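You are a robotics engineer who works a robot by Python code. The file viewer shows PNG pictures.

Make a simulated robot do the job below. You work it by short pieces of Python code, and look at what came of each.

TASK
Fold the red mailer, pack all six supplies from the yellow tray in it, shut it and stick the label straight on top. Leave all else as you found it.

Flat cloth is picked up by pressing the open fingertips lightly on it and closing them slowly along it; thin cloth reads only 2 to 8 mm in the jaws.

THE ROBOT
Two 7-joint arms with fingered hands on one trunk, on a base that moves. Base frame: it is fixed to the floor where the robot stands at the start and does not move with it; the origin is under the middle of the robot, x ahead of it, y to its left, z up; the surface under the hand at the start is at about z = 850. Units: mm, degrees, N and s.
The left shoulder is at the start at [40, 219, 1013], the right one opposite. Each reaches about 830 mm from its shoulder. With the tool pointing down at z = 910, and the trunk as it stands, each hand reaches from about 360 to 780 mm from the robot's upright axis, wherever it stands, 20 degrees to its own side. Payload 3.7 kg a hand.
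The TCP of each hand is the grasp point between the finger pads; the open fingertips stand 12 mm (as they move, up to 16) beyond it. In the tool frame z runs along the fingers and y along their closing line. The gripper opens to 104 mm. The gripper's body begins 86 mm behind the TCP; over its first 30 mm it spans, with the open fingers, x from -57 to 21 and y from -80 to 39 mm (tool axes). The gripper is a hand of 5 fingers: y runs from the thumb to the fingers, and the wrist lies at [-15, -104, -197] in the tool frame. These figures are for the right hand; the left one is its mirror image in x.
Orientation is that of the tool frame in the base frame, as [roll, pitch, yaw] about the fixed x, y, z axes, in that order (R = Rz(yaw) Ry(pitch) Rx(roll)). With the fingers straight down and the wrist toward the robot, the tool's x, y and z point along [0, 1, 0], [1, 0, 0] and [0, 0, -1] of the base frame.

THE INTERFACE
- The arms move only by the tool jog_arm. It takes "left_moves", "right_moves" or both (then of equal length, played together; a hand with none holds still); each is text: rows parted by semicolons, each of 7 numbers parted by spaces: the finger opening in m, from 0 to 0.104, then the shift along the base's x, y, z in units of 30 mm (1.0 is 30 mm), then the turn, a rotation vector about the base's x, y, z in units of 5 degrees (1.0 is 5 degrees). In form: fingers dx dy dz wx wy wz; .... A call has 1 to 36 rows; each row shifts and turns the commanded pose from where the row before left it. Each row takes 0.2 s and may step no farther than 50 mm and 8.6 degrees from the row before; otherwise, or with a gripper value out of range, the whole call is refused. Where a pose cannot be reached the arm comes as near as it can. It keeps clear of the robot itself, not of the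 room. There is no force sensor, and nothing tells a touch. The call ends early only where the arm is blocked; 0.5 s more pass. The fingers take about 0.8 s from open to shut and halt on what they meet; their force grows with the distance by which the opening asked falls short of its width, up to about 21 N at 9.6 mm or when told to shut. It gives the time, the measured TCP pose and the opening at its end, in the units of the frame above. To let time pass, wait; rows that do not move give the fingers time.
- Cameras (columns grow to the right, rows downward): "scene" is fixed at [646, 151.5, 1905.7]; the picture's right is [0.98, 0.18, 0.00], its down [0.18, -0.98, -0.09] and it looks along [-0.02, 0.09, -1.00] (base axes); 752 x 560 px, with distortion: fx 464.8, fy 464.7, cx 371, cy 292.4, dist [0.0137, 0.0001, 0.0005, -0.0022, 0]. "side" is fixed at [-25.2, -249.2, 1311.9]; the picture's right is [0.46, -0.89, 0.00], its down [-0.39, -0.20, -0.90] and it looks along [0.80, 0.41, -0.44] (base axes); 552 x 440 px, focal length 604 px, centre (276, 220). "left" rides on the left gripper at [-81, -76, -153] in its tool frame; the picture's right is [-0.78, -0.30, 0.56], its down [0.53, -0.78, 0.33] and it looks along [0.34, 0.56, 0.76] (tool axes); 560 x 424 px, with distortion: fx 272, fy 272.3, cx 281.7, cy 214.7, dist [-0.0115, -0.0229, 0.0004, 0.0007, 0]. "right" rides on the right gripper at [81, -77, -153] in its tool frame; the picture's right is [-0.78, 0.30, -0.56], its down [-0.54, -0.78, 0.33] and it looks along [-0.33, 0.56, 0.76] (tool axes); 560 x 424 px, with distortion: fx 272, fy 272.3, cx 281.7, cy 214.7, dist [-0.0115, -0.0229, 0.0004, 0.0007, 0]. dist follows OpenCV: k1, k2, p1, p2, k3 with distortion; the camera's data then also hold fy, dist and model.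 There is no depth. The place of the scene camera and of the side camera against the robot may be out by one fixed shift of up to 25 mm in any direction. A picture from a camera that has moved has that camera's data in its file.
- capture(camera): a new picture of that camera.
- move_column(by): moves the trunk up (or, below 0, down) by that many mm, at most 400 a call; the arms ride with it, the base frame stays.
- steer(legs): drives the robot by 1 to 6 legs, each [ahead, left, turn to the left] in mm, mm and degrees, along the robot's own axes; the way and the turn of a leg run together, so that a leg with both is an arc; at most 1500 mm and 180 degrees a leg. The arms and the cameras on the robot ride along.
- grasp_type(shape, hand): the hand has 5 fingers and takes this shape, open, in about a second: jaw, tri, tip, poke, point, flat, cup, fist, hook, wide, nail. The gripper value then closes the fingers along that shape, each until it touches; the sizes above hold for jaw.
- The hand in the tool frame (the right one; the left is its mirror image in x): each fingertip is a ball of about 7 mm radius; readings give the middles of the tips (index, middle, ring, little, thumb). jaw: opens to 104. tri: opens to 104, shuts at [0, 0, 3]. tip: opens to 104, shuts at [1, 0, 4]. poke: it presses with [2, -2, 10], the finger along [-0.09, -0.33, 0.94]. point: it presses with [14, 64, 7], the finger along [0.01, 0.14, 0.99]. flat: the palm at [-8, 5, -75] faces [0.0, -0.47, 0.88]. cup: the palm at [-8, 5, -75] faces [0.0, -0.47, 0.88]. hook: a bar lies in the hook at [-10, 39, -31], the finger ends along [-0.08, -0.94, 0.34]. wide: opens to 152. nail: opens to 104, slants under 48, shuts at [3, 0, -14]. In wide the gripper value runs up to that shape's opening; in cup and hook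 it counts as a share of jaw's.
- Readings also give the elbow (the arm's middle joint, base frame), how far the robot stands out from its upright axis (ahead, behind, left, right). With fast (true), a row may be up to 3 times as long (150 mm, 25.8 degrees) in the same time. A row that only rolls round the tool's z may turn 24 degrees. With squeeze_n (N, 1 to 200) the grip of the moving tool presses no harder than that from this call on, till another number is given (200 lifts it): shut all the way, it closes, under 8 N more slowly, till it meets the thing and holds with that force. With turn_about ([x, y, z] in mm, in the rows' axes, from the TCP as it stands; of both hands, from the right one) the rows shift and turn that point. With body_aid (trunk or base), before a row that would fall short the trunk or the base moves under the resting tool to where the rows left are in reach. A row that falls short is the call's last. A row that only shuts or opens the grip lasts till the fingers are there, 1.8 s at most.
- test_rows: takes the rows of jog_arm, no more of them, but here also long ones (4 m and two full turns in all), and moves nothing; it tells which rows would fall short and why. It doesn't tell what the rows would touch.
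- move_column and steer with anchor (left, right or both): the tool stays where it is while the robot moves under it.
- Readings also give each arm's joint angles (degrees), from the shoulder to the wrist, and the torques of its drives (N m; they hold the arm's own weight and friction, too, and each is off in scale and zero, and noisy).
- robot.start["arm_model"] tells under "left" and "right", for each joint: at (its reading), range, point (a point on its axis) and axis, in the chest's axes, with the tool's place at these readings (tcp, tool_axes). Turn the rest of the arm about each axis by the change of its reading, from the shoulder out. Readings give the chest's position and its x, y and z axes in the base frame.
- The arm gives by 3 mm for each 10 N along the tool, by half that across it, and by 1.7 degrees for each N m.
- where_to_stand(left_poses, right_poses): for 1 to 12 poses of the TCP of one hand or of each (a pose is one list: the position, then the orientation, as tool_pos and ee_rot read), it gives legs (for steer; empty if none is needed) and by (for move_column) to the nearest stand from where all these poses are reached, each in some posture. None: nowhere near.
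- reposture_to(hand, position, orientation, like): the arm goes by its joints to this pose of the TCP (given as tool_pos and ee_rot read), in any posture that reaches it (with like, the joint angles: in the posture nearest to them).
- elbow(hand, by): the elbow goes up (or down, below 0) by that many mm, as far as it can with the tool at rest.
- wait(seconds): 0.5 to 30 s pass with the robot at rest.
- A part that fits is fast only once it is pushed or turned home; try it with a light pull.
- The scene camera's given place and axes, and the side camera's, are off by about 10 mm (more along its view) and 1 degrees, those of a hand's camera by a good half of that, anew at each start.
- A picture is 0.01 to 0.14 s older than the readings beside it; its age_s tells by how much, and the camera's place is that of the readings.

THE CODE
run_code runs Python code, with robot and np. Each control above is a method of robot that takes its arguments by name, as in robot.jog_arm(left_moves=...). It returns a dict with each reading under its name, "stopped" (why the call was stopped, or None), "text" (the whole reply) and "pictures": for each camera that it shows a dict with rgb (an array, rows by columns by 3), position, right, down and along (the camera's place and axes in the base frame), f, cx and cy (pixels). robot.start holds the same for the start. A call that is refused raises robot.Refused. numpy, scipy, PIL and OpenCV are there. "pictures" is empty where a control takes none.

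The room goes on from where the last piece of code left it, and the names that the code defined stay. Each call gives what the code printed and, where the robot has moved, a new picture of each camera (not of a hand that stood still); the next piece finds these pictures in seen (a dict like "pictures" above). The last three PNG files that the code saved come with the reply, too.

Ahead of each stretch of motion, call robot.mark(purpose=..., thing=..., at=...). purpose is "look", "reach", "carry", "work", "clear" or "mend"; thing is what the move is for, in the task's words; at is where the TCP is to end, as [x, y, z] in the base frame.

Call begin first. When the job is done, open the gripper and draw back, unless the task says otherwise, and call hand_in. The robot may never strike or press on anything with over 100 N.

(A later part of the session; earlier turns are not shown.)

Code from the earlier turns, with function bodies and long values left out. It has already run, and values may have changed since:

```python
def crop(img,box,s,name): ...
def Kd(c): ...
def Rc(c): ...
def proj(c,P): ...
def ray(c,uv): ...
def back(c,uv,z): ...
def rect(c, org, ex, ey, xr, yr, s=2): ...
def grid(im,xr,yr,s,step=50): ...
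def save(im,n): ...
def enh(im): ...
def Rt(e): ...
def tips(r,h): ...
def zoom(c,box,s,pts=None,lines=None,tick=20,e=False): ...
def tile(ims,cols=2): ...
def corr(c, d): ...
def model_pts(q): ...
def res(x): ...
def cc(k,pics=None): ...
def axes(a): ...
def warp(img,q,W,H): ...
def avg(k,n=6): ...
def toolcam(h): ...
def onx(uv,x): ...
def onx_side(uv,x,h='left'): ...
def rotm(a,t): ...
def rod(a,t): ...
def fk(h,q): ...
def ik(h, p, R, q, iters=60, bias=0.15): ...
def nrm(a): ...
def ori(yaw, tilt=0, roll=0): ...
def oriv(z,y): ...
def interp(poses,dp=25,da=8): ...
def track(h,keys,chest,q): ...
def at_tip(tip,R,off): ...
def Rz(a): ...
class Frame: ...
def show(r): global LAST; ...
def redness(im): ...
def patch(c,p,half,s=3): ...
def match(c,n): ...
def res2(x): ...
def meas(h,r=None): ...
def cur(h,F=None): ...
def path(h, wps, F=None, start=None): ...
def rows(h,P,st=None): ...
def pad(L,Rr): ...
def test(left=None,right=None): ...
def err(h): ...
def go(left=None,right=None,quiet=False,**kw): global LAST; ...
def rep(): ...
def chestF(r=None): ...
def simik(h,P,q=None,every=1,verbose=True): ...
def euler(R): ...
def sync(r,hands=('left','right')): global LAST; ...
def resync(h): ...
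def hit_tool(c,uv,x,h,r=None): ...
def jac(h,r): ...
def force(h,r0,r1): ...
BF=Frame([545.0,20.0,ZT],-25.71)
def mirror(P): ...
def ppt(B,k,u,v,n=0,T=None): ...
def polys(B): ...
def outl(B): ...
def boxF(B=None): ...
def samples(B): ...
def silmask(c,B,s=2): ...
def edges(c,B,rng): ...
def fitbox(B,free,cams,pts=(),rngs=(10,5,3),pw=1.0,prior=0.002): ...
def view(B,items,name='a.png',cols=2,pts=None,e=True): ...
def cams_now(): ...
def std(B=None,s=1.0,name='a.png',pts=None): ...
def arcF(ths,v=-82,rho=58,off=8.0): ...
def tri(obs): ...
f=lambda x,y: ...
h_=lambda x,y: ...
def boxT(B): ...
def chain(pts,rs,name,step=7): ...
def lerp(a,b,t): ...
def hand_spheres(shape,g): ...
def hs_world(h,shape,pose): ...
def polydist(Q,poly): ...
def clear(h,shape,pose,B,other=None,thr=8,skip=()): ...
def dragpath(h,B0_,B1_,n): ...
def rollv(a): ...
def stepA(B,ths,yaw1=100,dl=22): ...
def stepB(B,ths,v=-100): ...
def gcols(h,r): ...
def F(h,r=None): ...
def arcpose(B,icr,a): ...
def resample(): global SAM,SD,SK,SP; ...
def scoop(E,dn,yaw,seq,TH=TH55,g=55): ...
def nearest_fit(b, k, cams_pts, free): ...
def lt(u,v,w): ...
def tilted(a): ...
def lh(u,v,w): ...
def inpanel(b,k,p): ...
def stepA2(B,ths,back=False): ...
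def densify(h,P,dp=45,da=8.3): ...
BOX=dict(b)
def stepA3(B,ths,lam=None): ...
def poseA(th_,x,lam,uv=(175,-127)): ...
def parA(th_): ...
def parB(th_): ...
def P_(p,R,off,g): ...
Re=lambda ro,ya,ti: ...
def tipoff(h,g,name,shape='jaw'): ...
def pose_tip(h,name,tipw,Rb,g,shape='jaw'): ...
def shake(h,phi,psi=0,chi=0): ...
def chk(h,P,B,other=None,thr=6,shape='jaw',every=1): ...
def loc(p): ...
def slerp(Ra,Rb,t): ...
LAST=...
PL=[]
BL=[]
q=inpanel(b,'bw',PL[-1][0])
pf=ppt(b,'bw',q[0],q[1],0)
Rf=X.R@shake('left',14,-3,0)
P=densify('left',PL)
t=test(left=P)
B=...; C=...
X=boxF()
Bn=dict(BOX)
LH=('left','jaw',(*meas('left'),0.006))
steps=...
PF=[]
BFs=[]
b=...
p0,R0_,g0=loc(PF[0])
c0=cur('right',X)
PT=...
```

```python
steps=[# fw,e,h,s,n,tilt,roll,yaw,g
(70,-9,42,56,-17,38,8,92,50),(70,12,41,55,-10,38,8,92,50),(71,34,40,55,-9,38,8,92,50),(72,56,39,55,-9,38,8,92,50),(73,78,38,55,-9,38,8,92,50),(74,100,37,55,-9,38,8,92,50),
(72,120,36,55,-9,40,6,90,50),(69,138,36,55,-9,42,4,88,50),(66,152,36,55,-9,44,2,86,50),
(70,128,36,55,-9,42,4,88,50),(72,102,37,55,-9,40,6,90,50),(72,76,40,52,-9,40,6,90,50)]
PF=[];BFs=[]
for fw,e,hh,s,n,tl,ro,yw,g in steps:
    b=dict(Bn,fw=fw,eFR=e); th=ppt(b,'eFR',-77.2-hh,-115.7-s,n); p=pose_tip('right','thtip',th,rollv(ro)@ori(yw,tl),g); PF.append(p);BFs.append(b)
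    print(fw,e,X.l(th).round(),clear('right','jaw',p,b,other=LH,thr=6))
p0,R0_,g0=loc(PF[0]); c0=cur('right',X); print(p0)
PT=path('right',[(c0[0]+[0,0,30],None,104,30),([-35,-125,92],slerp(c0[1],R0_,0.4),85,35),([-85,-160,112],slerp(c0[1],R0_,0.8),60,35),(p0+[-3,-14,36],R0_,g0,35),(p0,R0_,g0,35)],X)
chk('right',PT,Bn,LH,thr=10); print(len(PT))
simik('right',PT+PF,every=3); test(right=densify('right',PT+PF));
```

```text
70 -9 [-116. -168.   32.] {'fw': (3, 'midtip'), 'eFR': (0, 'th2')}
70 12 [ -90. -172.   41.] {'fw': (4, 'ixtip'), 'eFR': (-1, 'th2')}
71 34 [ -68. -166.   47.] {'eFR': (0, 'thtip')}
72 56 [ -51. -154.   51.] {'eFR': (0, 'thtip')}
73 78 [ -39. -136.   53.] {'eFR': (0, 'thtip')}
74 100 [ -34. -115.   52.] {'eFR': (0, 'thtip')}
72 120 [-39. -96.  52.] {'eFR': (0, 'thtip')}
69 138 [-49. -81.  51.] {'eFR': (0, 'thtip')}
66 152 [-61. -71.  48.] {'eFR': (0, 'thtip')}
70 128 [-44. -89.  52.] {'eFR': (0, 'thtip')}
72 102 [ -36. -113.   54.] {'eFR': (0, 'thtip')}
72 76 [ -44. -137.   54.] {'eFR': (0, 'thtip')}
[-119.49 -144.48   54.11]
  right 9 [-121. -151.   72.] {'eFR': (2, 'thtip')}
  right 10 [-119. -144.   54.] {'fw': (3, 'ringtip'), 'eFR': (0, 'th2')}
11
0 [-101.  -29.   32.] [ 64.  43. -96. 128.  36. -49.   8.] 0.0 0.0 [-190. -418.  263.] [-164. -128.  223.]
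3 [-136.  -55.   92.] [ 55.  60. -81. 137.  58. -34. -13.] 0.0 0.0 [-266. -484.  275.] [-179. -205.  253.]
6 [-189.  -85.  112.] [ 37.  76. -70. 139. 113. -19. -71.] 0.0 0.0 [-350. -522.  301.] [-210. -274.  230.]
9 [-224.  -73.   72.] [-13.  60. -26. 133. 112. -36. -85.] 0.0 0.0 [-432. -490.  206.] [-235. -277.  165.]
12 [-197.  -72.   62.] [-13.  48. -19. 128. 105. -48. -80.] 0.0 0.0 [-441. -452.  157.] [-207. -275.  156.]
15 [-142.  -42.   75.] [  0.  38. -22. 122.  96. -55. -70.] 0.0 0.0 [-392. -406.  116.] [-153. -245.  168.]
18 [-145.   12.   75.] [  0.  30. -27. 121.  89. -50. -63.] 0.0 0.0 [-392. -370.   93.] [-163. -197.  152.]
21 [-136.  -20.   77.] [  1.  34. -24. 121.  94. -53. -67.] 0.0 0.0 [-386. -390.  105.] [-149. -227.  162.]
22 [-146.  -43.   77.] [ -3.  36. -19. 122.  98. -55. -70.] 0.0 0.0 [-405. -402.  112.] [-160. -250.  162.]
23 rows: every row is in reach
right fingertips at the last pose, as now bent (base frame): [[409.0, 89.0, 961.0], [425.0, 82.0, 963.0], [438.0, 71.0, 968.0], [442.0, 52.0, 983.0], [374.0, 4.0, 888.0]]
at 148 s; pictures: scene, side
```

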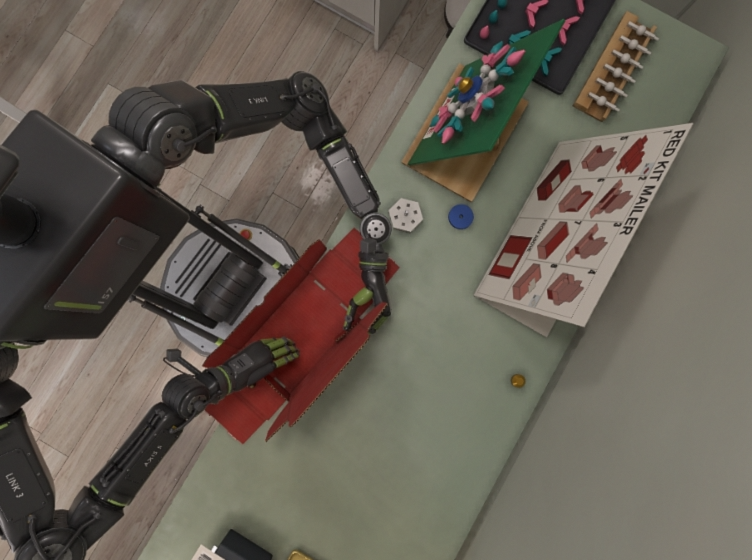

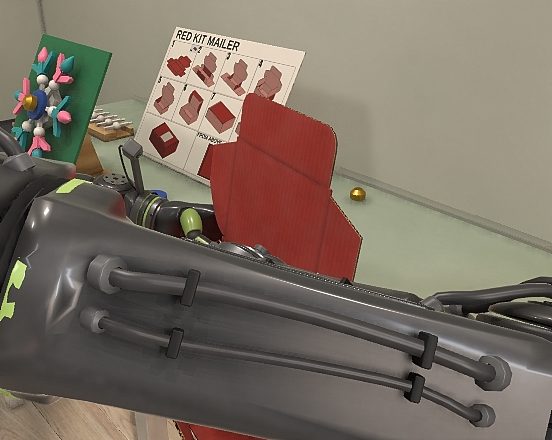

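```python
steps[0]=(70,-9,44,56,-19,46,8,92,60); steps[1]=(70,12,42,55,-10,44,8,92,58); steps[2]=(71,34,40,55,-9,41,8,92,54)
PF=[];BFs=[]
for fw,e,hh,s,n,tl,ro,yw,g in steps:
    b=dict(Bn,fw=fw,eFR=e); th=ppt(b,'eFR',-77.2-hh,-115.7-s,n); p=pose_tip('right','thtip',th,rollv(ro)@ori(yw,tl),g); PF.append(p);BFs.append(b)
chk('right',PF,BFs,LH)
p0,R0_,g0=loc(PF[0]); c0=cur('right',X)
PT=path('right',[(c0[0]+[0,0,30],None,104,30),([-35,-128,92],slerp(c0[1],R0_,0.4),85,35),([-92,-165,118],slerp(c0[1],R0_,0.8),66,35),(p0+[-13,-12,38],R0_,g0,35),(p0,R0_,g0,25)],X)
chk('right',PT,Bn,LH,thr=10)
P=densify('right',PT+PF[:9]); t=test(right=P)
if 'every row is in reach' in t:
    robot.mark(purpose='reach',thing='front right ear of the red mailer',at=list(PT[-1][0].round()))
    go(right=PT); print(F('left'))
    C=cams_now(); B=fitbox(dict(Bn),['x','y','yaw','fw','bw','eFR'],[C['scene'],C['side'],C['right'],C['left']],rngs=(8,5,3)); std(B,1.0,'c11.png')
    print(inpanel(B,'eFR',tips(LAST,'right')[4]))
```

```text
right 0 [-123. -144.   62.] {'eFR': (2, 'th2')}
  right 1 [ -95. -147.   69.] {'eFR': (-1, 'th2')}
  right 2 [ -72. -142.   71.] {'eFR': (0, 'thtip')}
  right 3 [ -55. -130.   73.] {'eFR': (0, 'thtip')}
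  right 4 [ -43. -112.   75.] {'eFR': (0, 'thtip')}
  right 5 [-38. -91.  74.] {'eFR': (0, 'thtip')}
  right 6 [-41. -73.  75.] {'eFR': (0, 'thtip')}
  right 7 [-50. -59.  75.] {'eFR': (0, 'thtip')}
  right 8 [-60. -50.  73.] {'eFR': (0, 'thtip')}
  right 9 [-44. -67.  76.] {'eFR': (0, 'thtip')}
  right 10 [-38. -90.  77.] {'eFR': (0, 'thtip')}
  right 11 [ -46. -114.   77.] {'eFR': (0, 'thtip')}
  right 9 [-129. -150.   81.] {'eFR': (10, 'thtip')}
  right 10 [-123. -144.   62.] {'eFR': (2, 'th2')}
20 rows: every row is in reach
right fingertips at the last pose, as now bent (base frame): [[434.0, 146.0, 960.0], [449.0, 138.0, 961.0], [461.0, 126.0, 965.0], [464.0, 106.0, 977.0], [392.0, 71.0, 880.0]]
t 152.1
left tcp [  1.2 140.1  54.9] err [1.6 0.8 5.2] [-0.2  0.1  0.2] g 6.0 q [ 15.  50. -38.  93. 135. -31.  -9.]
right tcp [-225.9  -65.2   63.3] err [-0.4  0.6  1.3] [ 0.1 -0.2  0.2] g 59.4 q [  66.   68. -124.  127.   27.   28.    3.]
[-1.7 -0.8 -6.5]
{'x': (-98.2, 0.2), 'y': (60.5, 0.2), 'yaw': (-2.9, 0.1), 'fw': (69.4, 0.3), 'bw': (70.9, 0.1), 'eFR': (-8.0, 0.4)} n [165, 127, 83, 72] med 0.49
[-121.8 -160.1  -19.1]
at 152 s; pictures: scene, right, side, c11.png
```

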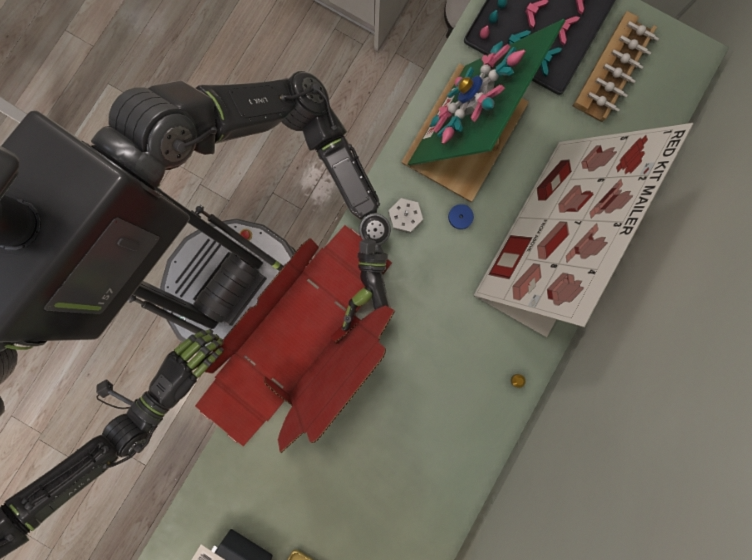

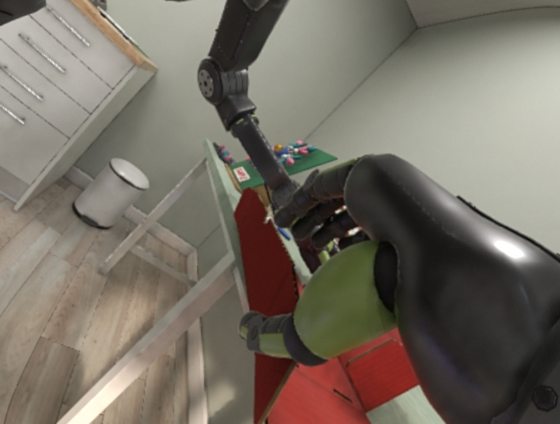

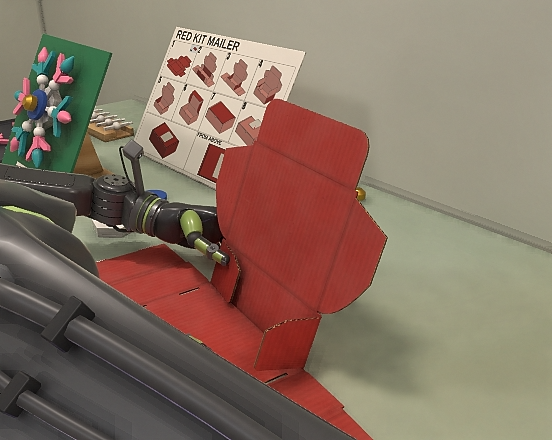

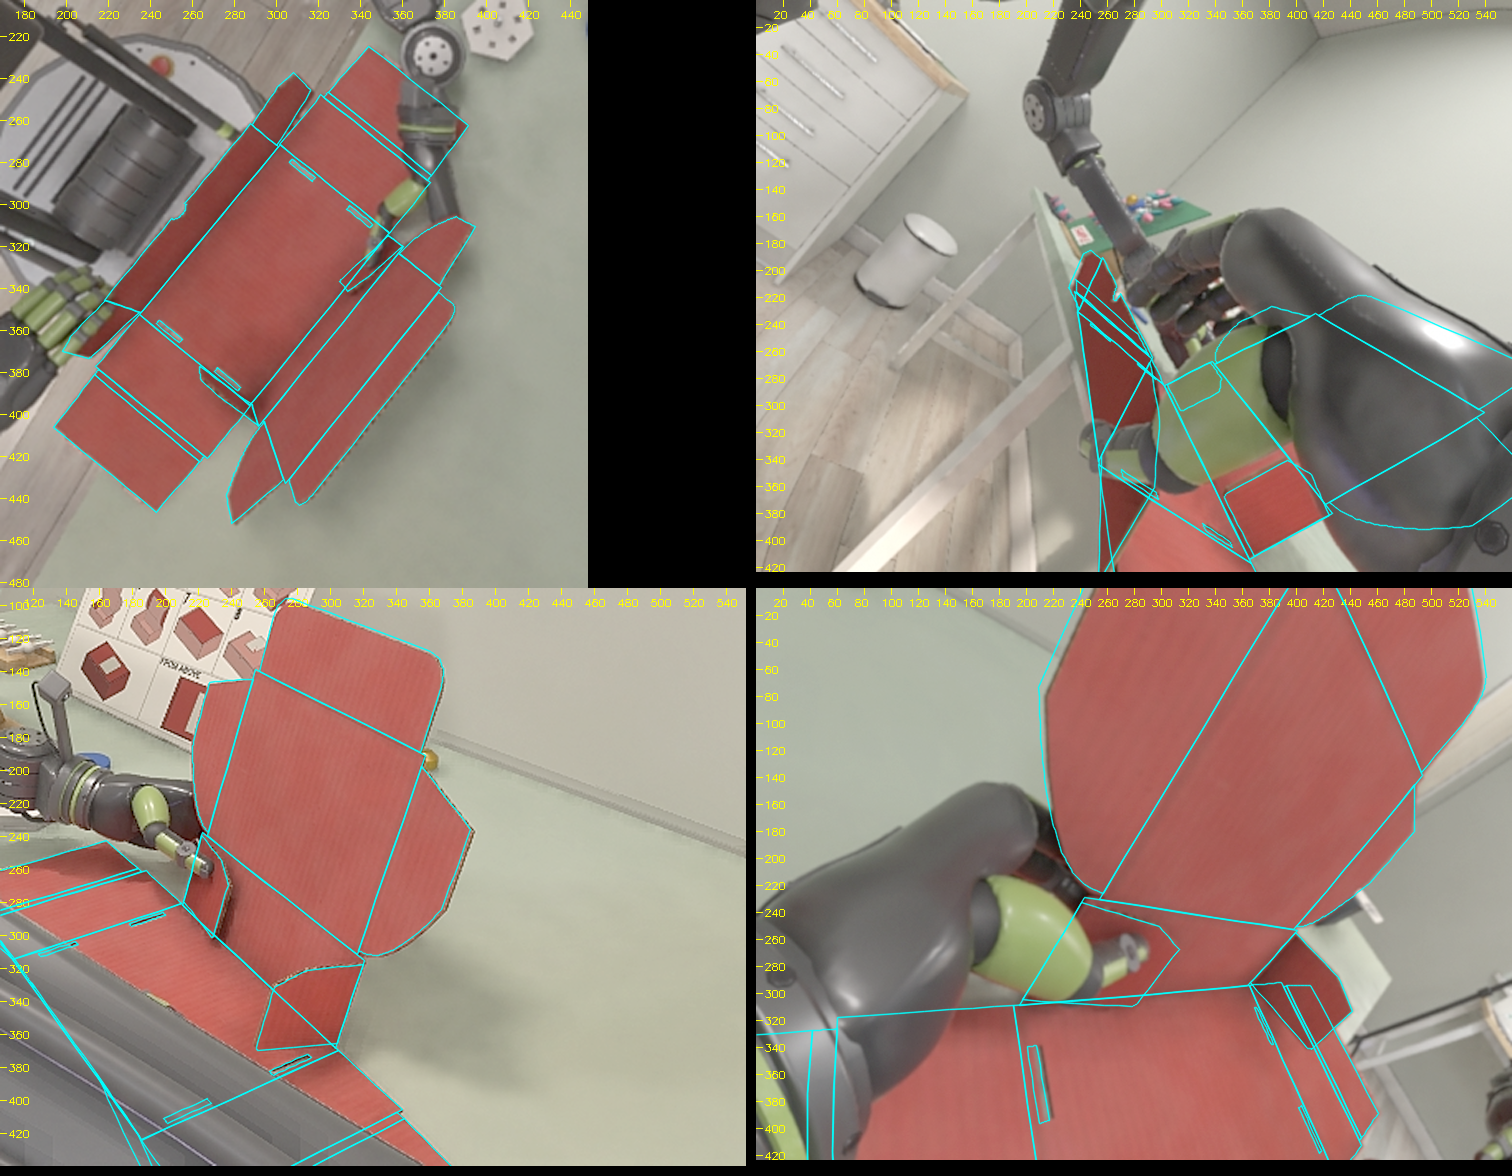

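```python
BOX.update({k:B[k] for k in ('x','y','yaw','fw','bw')}); X=boxF(); Bn=dict(BOX)
print(np.array(LAST['left_fingertips']),[inpanel(Bn,'bw',t_) for t_ in tips(LAST,'left')])
LH=('left','jaw',(*meas('left'),0.006))
PF=[];BFs=[]
for fw,e,hh,s,n,tl,ro,yw,g in steps:
    b=dict(Bn,fw=fw,eFR=e); th=ppt(b,'eFR',-77.2-hh,-115.7-s,n); p=pose_tip('right','thtip',th,rollv(ro)@ori(yw-2,tl),g); PF.append(p);BFs.append(b)
P=densify('right',PF[:9]); t=test(right=P)
if 'every row is in reach' in t:
    robot.mark(purpose='work',thing='front right ear of the red mailer',at=list(P[-1][0].round()))
    go(right=P); print(F('left'))
    C=cams_now(); B=fitbox(dict(Bn,eFR=150,fw=66),['x','y','yaw','fw','bw','eFR'],[C['scene'],C['side'],C['right'],C['left']],rngs=(8,5,3)); std(B,1.0,'c12.png')
    print(inpanel(B,'eFR',tips(LAST,'right')[4]))
```

```text
[[ -6.1   7.6   2.6]
 [ 12.2   2.4   3.5]
 [ 27.    2.5  -1.7]
 [ 42.2   3.5 -11.7]
 [ -0.3 -11.4   2.6]] [array([140.7,  80.3,  -5.2]), array([122. ,  84.1,  -5.3]), array([109.5,  92.7,  -9.3]), array([ 98.1, 106. , -14.3]), array([130.1,  82.5,  11.5])]
9 rows: every row is in reach
right fingertips at the last pose, as now bent (base frame): [[417.0, 130.0, 945.0], [431.0, 120.0, 946.0], [443.0, 110.0, 950.0], [452.0, 95.0, 961.0], [392.0, 81.0, 894.0]]
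t 155.1
left tcp [  1.1 138.8  54.2] err [ 1.5 -0.5  4.5] [-0.2  0.1 -0. ] g 5.4 q [ 15.  50. -38.  93. 135. -31.  -9.]
right tcp [-160.6   13.1   72.4] err [-0.3 -0.4 -0.4] [0.  0.1 0.1] g 49.5 q [ 52.  54. -99. 124.  35.  10.  10.]
[-1.2  0.9 -4.7]
{'x': (-107.4, 0.1), 'y': (68.5, 0.2), 'yaw': (-7.9, 0.1), 'fw': (73.1, 0.3), 'bw': (67.0, 0.1), 'eFR': (150.0, 500.0)} n [141, 108, 169, 79] med 0.56
[-112.2 -166.2  -22. ]
at 155 s; pictures: scene, right, side, c12.png
```

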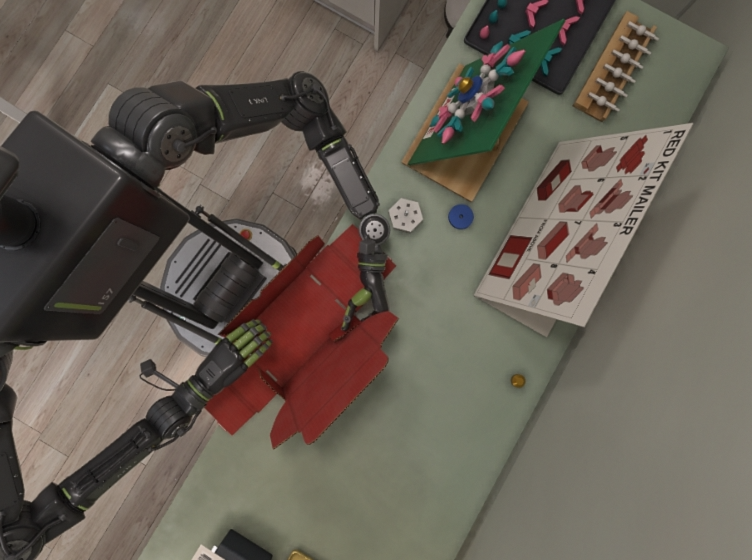

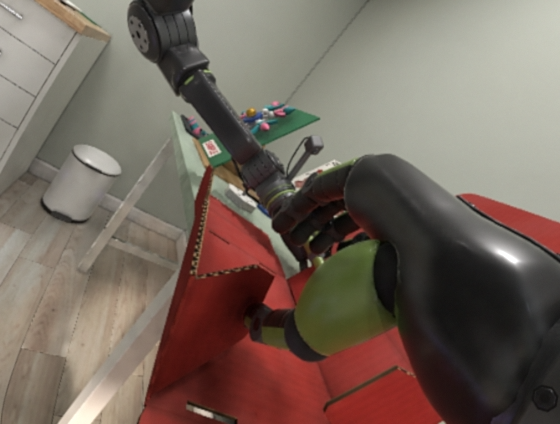

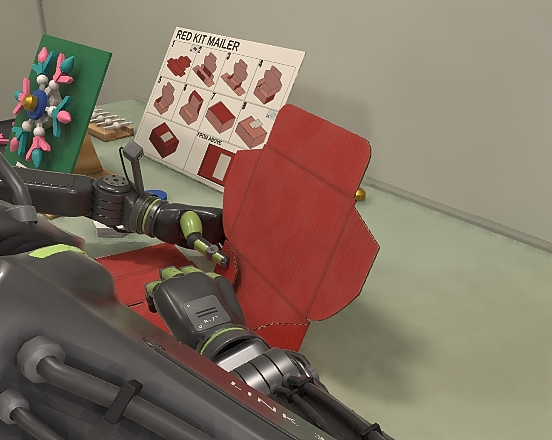

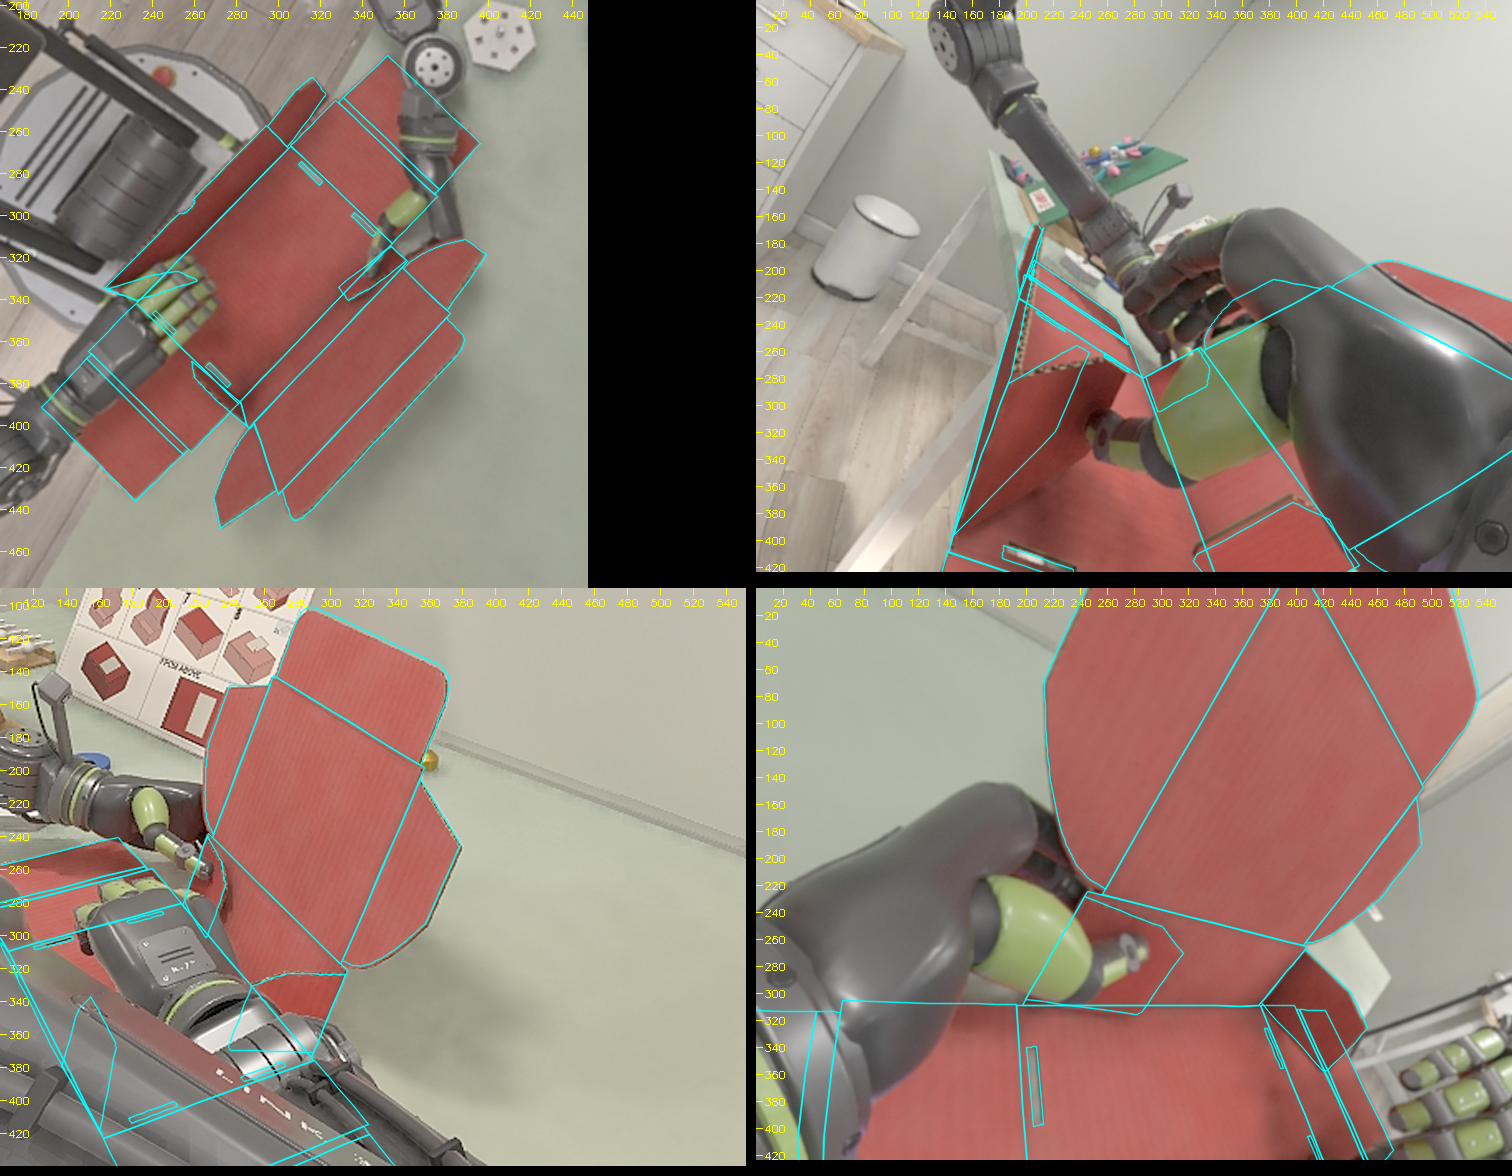

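```python
BOX.update({k:B[k] for k in ('x','y','yaw','fw','bw')}); BOX['eFR']=135; X=boxF(); Bn=dict(BOX)
print('table edge in box frame',[X.l(BF.w([-133.5-0.107*v,v,0])).round() for v in (300,60,-200,-450)])
pm,Rm=meas('left'); print(X.l(pm).round(1),(X.R.T@Rm).round(2))
def roll_about(pose,B,da,dphi=0,dz=0):
    p,R,g=pose; h=ppt(B,'base',77.2,0); Q=X.R@rollv(da)@X.R.T
    R2=Q@R; R2=rod(R2[:,1],np.radians(dphi))@R2
    return (h+Q@(p-h)+[0,0,dz],R2,g)
for dphi in (0,-5,5):
    ps=roll_about((pm,Rm,0.006),Bn,20,dphi); b=dict(Bn,bw=87)
    print(dphi,X.l(ps[0]).round(1),(X.R.T@ps[1])[:,2].round(2),clear('left','jaw',ps,b,thr=16))
    simik('left',[ps])
```

```text
table edge in box frame [array([-90., 221.,   0.]), array([-31., -13.,   0.]), array([  32., -267.,    0.]), array([  93., -510.,    0.])]
[97.8 84.6 54.2] [[-0.06  1.    0.03]
 [ 0.24  0.04 -0.97]
 [-0.97 -0.05 -0.24]]
0 [78.5 84.6 58.1] [ 0.11 -0.97 -0.21] {'bw': (-2, 'ixtip'), 'lid': (0, 'ixtip'), 'eBL': (-3, 'thtip'), 'dL': (8, 'ix0'), 'iL': (6, 'wristm'), 'table': (8, 'wristm'), 'hex': (-11, 'wristm')}
0 [-18. 141.  58.] [ -1.  24.  -2.  90. 115. -55. -23.] 0.0 0.0 [-400.  346.   81.] [-107.  347.   56.]
-5 [78.5 84.6 58.1] [ 0.08 -0.99 -0.13] {'bw': (-2, 'ixtip'), 'lid': (0, 'ixtip'), 'eBL': (-3, 'thtip'), 'dL': (12, 'ix0'), 'oL': (13, 'palm0'), 'sL': (11, 'palm0'), 'iL': (-10, 'wristm'), 'table': (-8, 'wristm'), 'hex': (-14, 'wristm')}
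0 [-18. 141.  58.] [  0.  20.   1.  86. 116. -61. -24.] 0.0 0.0 [-393.  326.   73.] [-102.  348.   40.]
5 [78.5 84.6 58.1] [ 0.13 -0.95 -0.29] {'bw': (-2, 'ixtip'), 'lid': (1, 'ixtip'), 'eBL': (-3, 'thtip'), 'dL': (3, 'ix0'), 'hex': (-3, 'wristm')}
0 [-18. 141.  58.] [ -2.  29.  -5.  95. 114. -49. -22.] 0.0 0.0 [-404.  368.   91.] [-112.  344.   72.]
at 155 s; pictures: none, as the robot has not moved
```

```python
P=[roll_about((pm,Rm,0.0),Bn,20*t,4*t,-4.5-3*t) for t in (0.25,0.5,0.75,1.0)]
t=test(left=P)
if 'every row is in reach' in t:
    robot.mark(purpose='work',thing='back wall of the red mailer',at=list(P[-1][0].round()))
    go(left=P); print(F('left'))
    C=cams_now(); B=fitbox(dict(Bn,bw=84),['x','y','yaw','fw','bw','lid','eFR'],[C['scene'],C['side'],C['right'],C['left']],rngs=(12,8,5,3)); std(B,1.0,'c13.png')
    print(inpanel(B,'eFR',tips(LAST,'right')[4])); print(np.array(LAST['left_fingertips']),[inpanel(B,'bw',t_) for t_ in tips(LAST,'left')])
```

```text
4 rows: every row is in reach
left fingertips at the last pose, as now bent (base frame): [[595.0, 148.0, 908.0], [595.0, 152.0, 890.0], [603.0, 159.0, 878.0], [615.0, 168.0, 868.0], [580.0, 159.0, 899.0]]
t 156.3
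left tcp [-16.3 140.6  56. ] err [ 1.7 -0.8  5.4] [-0.2  0.1  0.1] g 5.4 q [  2.  41. -22.  94. 137. -37. -35.]
right tcp [-161.1   13.    72.6] err [-0.8 -0.6 -0.2] [ 0.1  0.1 -0. ] g 50.4 q [ 52.  54. -99. 124.  35.  10.  10.]
[-0.5 -0.  -9.4]
{'x': (-107.6, 0.1), 'y': (67.7, 0.3), 'yaw': (-7.9, 0.1), 'fw': (72.7, 0.2), 'bw': (86.2, 0.3), 'lid': (-3.2, 0.5), 'eFR': (135.6, 1.8)} n [73, 99, 193, 78] med 0.64
[-110.9 -170.7   -8.5]
[[ -6.1   8.8   2.8]
 [ 12.2   2.4   3.5]
 [ 27.    2.5  -1.7]
 [ 42.2   3.5 -11.7]
 [ -0.9 -10.5   1.5]] [array([139.6,  80.6,  -6.4]), array([120.8,  85.1,  -6.4]), array([108.9,  94.5, -10.5]), array([ 98.3, 108.6, -15. ]), array([128.5,  82.6,  10.2])]
at 156 s; pictures: scene, left, side, c13.png
```

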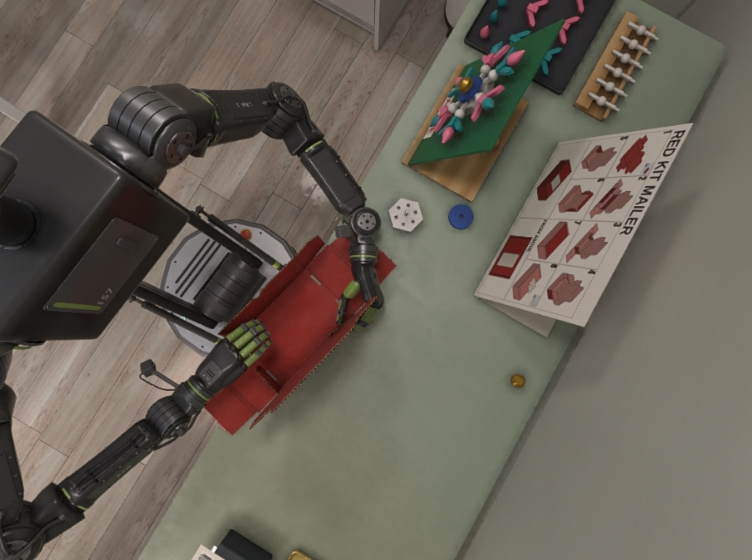

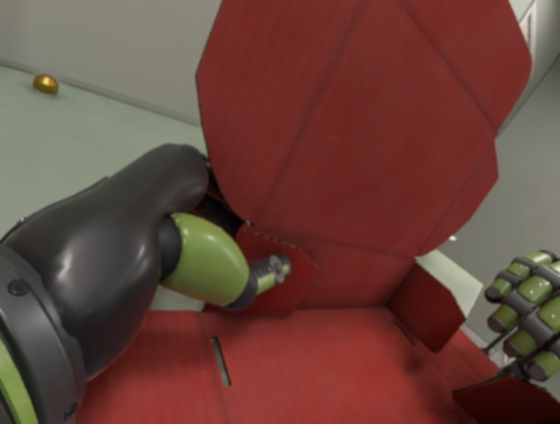

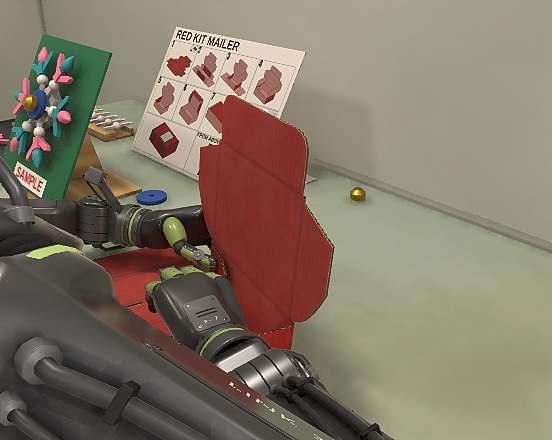

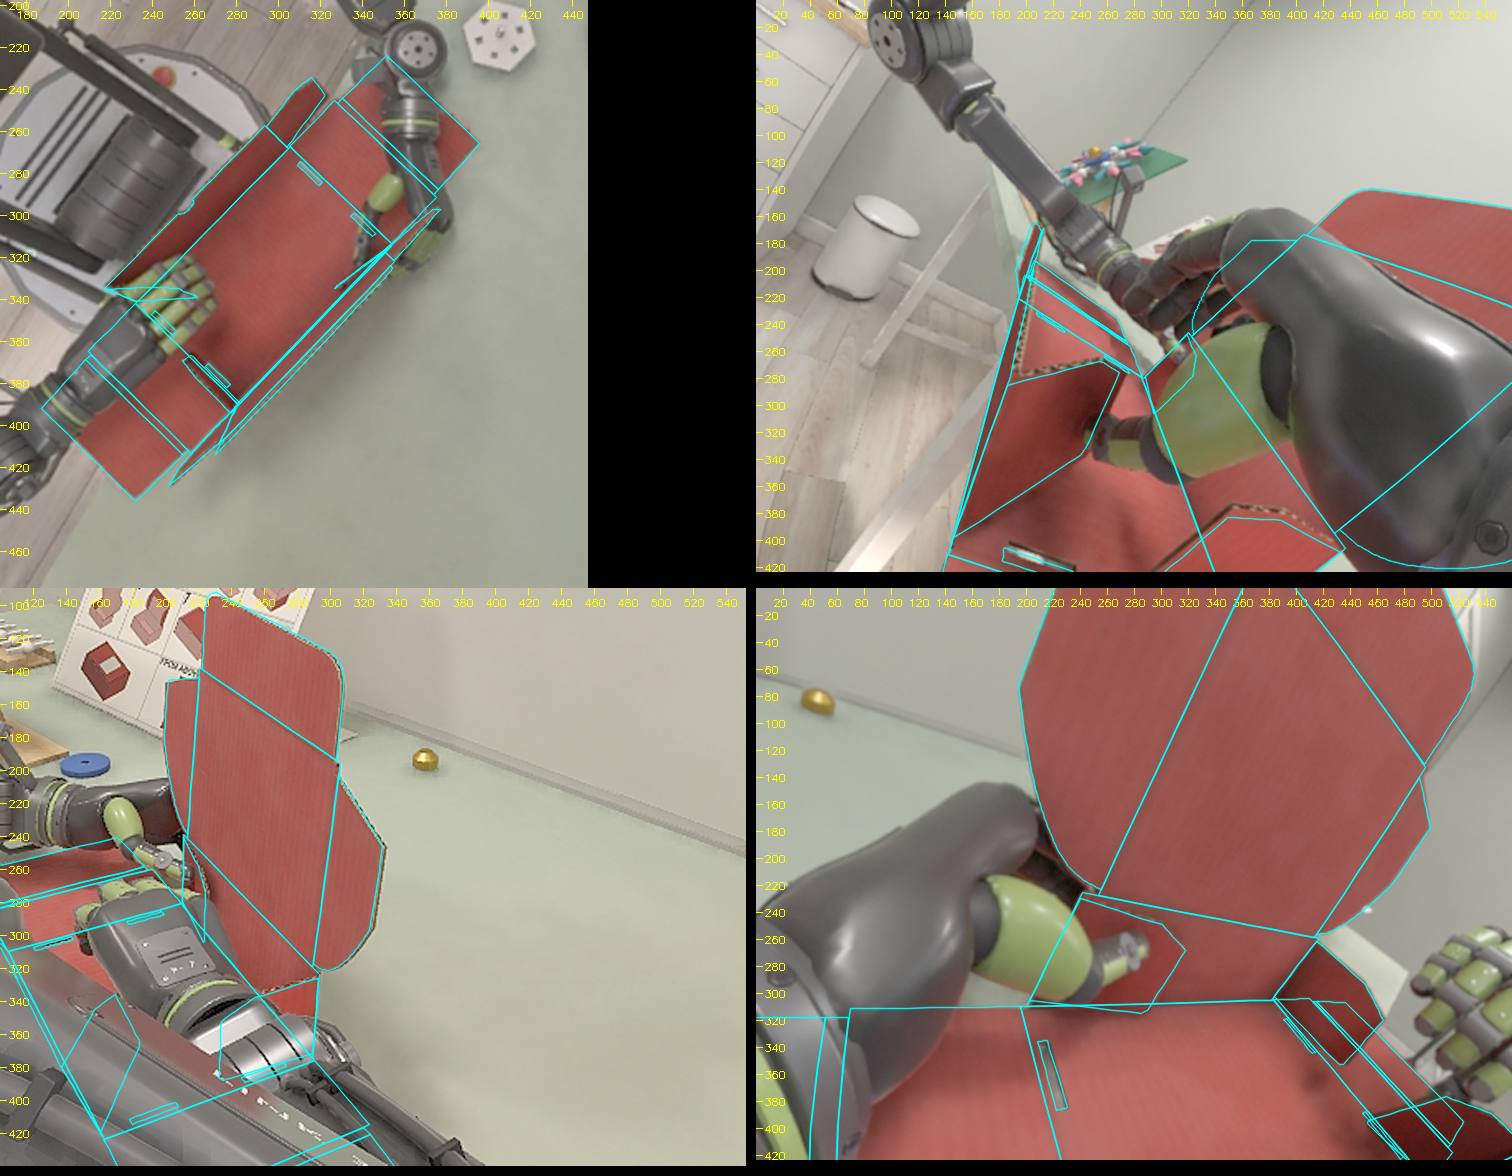

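```python
BOX.update({k:B[k] for k in ('x','y','yaw','fw','bw','lid','eFR')}); X=boxF(); Bn=dict(BOX)
LH=('left','jaw',(*meas('left'),0.006))
# ease back
PE=[];BE=[]
for fw,e,hh,s,n,tl,ro,yw,g in [(75,120,34,55,-9,43,2,90,50),(77,102,35,55,-9,44,2,91,52),(78,84,36,55,-9,45,2,92,56),(77,64,38,55,-9,46,2,92,60)]:
    b=dict(Bn,fw=fw,eFR=e); th=ppt(b,'eFR',-77.2-hh,-115.7-s,n); PE.append(pose_tip('right','thtip',th,rollv(ro)@ori(yw,tl),g)); BE.append(b)
chk('right',PE,BE,LH)
Bw=dict(Bn,eFR=76,fw=74)
U0=-30
def wingpose(h,B,th,s,n,t,g,U=U0):
    sg=-1 if h=='right' else 1; S='R' if h=='right' else 'L'
    b=dict(B); b['o'+S]=th
    tip=ppt(b,'i'+S,U+11,sg*(118.8+s),n); return pose_tip(h,'midtip',tip,ori(-90*sg,t),g),b
WL=[];WB=[]
for th,s,n,t,g in [(0,122,-27,64,96),(10,122,-19,64,96),(22,122,-14,63,96),(35,122,-10,62,94),(48,122,-9,61,92),(61,122,-9,60,90),(74,122,-9,60,86),(86,124,-9,60,82)]:
    p,b=wingpose('right',Bw,th,s,n,t,g); b['eFR']=max(76,min(90,th+10)); WL.append(p); WB.append(b)
chk('right',WL,WB,LH,thr=8)
p0,R0_,g0=loc(WL[0]); e0=loc(PE[-1]); print(e0[0],p0)
PT=path('right',[([-35,-235,70],slerp(e0[1],R0_,0.5),80,40),([-30,-318,10],R0_,g0,40),(p0+[0,-42,6],R0_,g0,40),(p0,R0_,g0,25)],X,start=e0)
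chk('right',PT,Bw,LH,thr=12); print(len(PT))
def rollpose(h,B,rho,ell,wt,U=U0,th=90,nt=-9.3,nf=-8.5):
    sg=-1 if h=='right' else 1; S='R' if h=='right' else 'L'
    b=dict(B); b['o'+S]=th; b['s'+S]=rho/2; b['i'+S]=rho/2
    tip=X.l(ppt(b,'i'+S,U+11,sg*(197.2+ell),nf)); tb=X.l(ppt(b,'o'+S,U,sg*(118.8+wt),nt))
    d=tip-tb; t=np.degrees(np.arctan2(d[2],-sg*d[1])); g=np.hypot(d[1],d[2])-15
    return pose_tip(h,'midtip',X.w(tip),ori(-90*sg,t),g),b,t,g
Br=dict(Bw,eFR=90)
RL=[];RB=[]
for rho,ell,wt,nt in [(15,46,44,-32),(32,46,44,-20),(50,46,44,-12),(70,46,44,-9.3),(90,46,44,-9.3),(110,46,42,-9.3),(128,46,39,-9.3),(145,46,35,-9.3),(160,46,31,-9.3),(172,46,28,-9.3),(180,46,26,-9.3)]:
    p,b,t,g=rollpose('right',Br,rho,ell,wt,nt=nt); RL.append(p); RB.append(b); print(rho,round(t),round(g),X.l(p[0]).round(),clear('right','jaw',p,b,other=LH,thr=5))
simik('right',PE+PT+WL+RL,every=4); test(right=densify('right',PE+PT+WL+RL[:5]));
```

```text
right 0 [-36. -74.  72.] {'eFR': (0, 'thtip')}
  right 1 [-32. -91.  73.] {'eFR': (0, 'thtip')}
  right 2 [ -34. -107.   75.] {'eFR': (0, 'thtip')}
  right 3 [ -43. -124.   78.] {'eFR': (0, 'thtip')}
  right 0 [ -30. -268.  -73.] {'iR': (-1, 'mid1')}
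  right 1 [ -30. -270.  -44.] {'iR': (-2, 'mid1')}
  right 2 [ -30. -266.  -13.] {'iR': (-2, 'mid1')}
  right 3 [ -30. -253.   17.] {'iR': (-2, 'mid2')}
  right 4 [ -30. -236.   42.] {'iR': (0, 'mid2')}
  right 5 [ -30. -215.   61.] {'iR': (0, 'midtip')}
  right 6 [ -30. -189.   75.] {'iR': (0, 'midtip')}
  right 7 [ -30. -164.   85.] {'iR': (0, 'midtip')}
[ -43.27 -123.88   77.63] [ -30.   -268.42  -73.22]
  right 8 [ -30. -289.  -70.] {'iR': (7, 'mid2')}
  right 9 [ -30. -268.  -73.] {'iR': (-1, 'mid1'), 'table': (11, 'littip')}
10
15 66 74 [ -30. -136.   88.] {'iR': (0, 'midtip')}
32 63 72 [ -30. -122.   87.] {'iR': (0, 'midtip')}
50 57 68 [ -30. -111.   83.] {'oR': (4, 'thtip'), 'iR': (0, 'midtip')}
70 46 63 [ -30. -104.   77.] {'eFR': (4, 'thtip'), 'oR': (1, 'thtip'), 'iR': (0, 'midtip')}
90 34 58 [ -30. -100.   69.] {'eFR': (4, 'thtip'), 'oR': (0, 'thtip'), 'iR': (0, 'midtip')}
110 22 52 [-30. -98.  60.] {'eFR': (3, 'thtip'), 'oR': (0, 'thtip'), 'iR': (0, 'midtip')}
128 13 44 [ -30. -100.   51.] {'eFR': (3, 'thtip'), 'oR': (0, 'thtip'), 'iR': (0, 'midtip')}
145 6 35 [ -30. -103.   43.] {'eFR': (3, 'thtip'), 'oR': (0, 'thtip'), 'iR': (0, 'midtip')}
160 1 25 [ -30. -107.   37.] {'eFR': (3, 'thtip'), 'oR': (0, 'thtip'), 'iR': (0, 'midtip')}
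172 -2 17 [ -30. -112.   33.] {'eFR': (3, 'thtip'), 'oR': (0, 'thtip'), 'iR': (0, 'midtip')}
180 -2 10 [ -30. -115.   31.] {'eFR': (3, 'thtip'), 'oR': (0, 'thtip'), 'iR': (0, 'midtip')}
0 [-154.   -1.   72.] [  58.   56. -103.  122.   26.   12.   22.] 0.0 0.0 [-248. -469.  263.] [-170. -211.  146.]
4 [-170.  -86.   75.] [ 38.  70. -84. 118.  -0.  34.  42.] 0.0 0.0 [-330. -510.  272.] [-180. -304.  126.]
8 [-179. -216.   30.] [ 19.  71. -72.  90.   6.  73.  33.] 0.0 0.0 [-366. -513.  260.] [-193. -439.   34.]
12 [-177. -215.  -70.] [ 14.  52. -68.  61.  -1.  88.  32.] 0.0 0.0 [-351. -456.  168.] [-193. -438.  -78.]
16 [-174. -191.  -13.] [ 13.  61. -66.  81.   1.  75.  34.] 0.0 0.0 [-363. -487.  208.] [-189. -414.  -17.]
20 [-163. -116.   75.] [ 18.  67. -64. 108.   1.  51.  41.] 0.0 0.0 [-360. -505.  243.] [-179. -339.   83.]
24 [-153.  -38.   83.] [ 24.  59. -68. 114.  -4.  34.  46.] 0.0 0.0 [-329. -481.  211.] [-168. -261.  102.]
28 [-151.  -27.   51.] [  97.   41. -135.  129.   14.  -10.   60.] 0.0 0.0 [-162. -414.  389.] [-156. -175.  219.]
32 [-153.  -42.   31.] [ 59.  45. -87. 127.  61. -54.   1.] 0.0 0.0 [-205. -427.  249.] [-151. -139.  232.]
29 rows: every row is in reach
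right fingertips at the last pose, as now bent (base frame): [[407.0, 89.0, 934.0], [421.0, 79.0, 934.0], [434.0, 69.0, 938.0], [445.0, 56.0, 949.0], [382.0, 41.0, 897.0]]
at 156 s; pictures: scene, side
```

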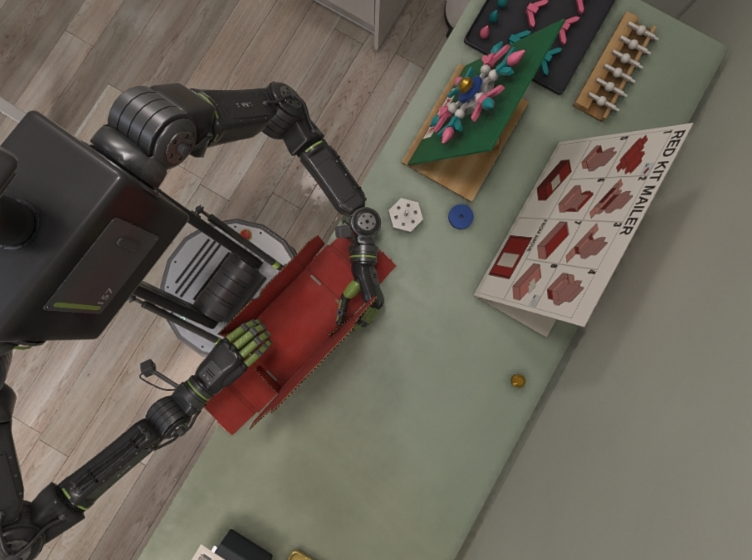

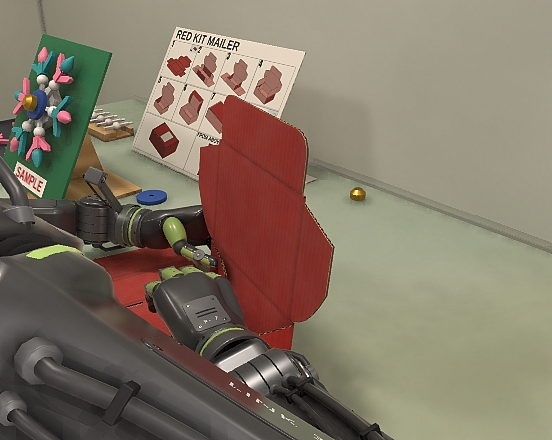

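```python
U0=-32
p0=p0+[-2,0,-6]
PT=path('right',[([-37,-235,70],slerp(e0[1],R0_,0.5),80,40),([-33,-318,10],R0_,g0,40),(p0+[0,-42,6],R0_,g0,40),(p0,R0_,g0,25)],X,start=e0)
chk('right',PT,Bw,LH,thr=12)
P=densify('right',PE+PT); t=test(right=P)
if 'every row is in reach' in t:
    robot.mark(purpose='reach',thing='right side wall of the red mailer',at=list(P[-1][0].round()))
    go(right=P); print(F('left'),F('right'))
    C=cams_now(); B=fitbox(dict(Bw),['x','y','yaw','fw','bw','lid','eFR','eBR'],[C['scene'],C['side'],C['left']],rngs=(12,8,5,3)); std(B,1.0,'c14.png')
```

```text
right 10 [ -32. -268.  -79.] {'iR': (5, 'mid1')}
15 rows: every row is in reach
right fingertips at the last pose, as now bent (base frame): [[306.0, -60.0, 798.0], [321.0, -69.0, 798.0], [332.0, -81.0, 800.0], [340.0, -98.0, 808.0], [296.0, -87.0, 739.0]]
t 160.3
left tcp [-16.2 140.7  55.9] err [ 1.8 -0.8  5.3] [-0.2  0.1  0.1] g 5.4 q [  2.  41. -22.  94. 137. -37. -35.]
right tcp [-175.9 -193.   -78. ] err [0.1 0.8 1.2] [ 0.1 -0.1 -0. ] g 95.1 q [  39.   49. -117.   62.   28.   89.   14.]
[-1.1  0.2 -9.4] [ 1.  -1.4 -3.1]
{'x': (-109.2, 0.2), 'y': (67.5, 0.2), 'yaw': (-7.9, 0.1), 'fw': (74.1, 0.3), 'bw': (84.5, 0.4), 'lid': (-0.9, 0.5), 'eFR': (71.5, 1.5), 'eBR': (92.7, 1.5)} n [109, 171, 81] med 0.53
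at 160 s; pictures: scene, right, side, c14.png
```

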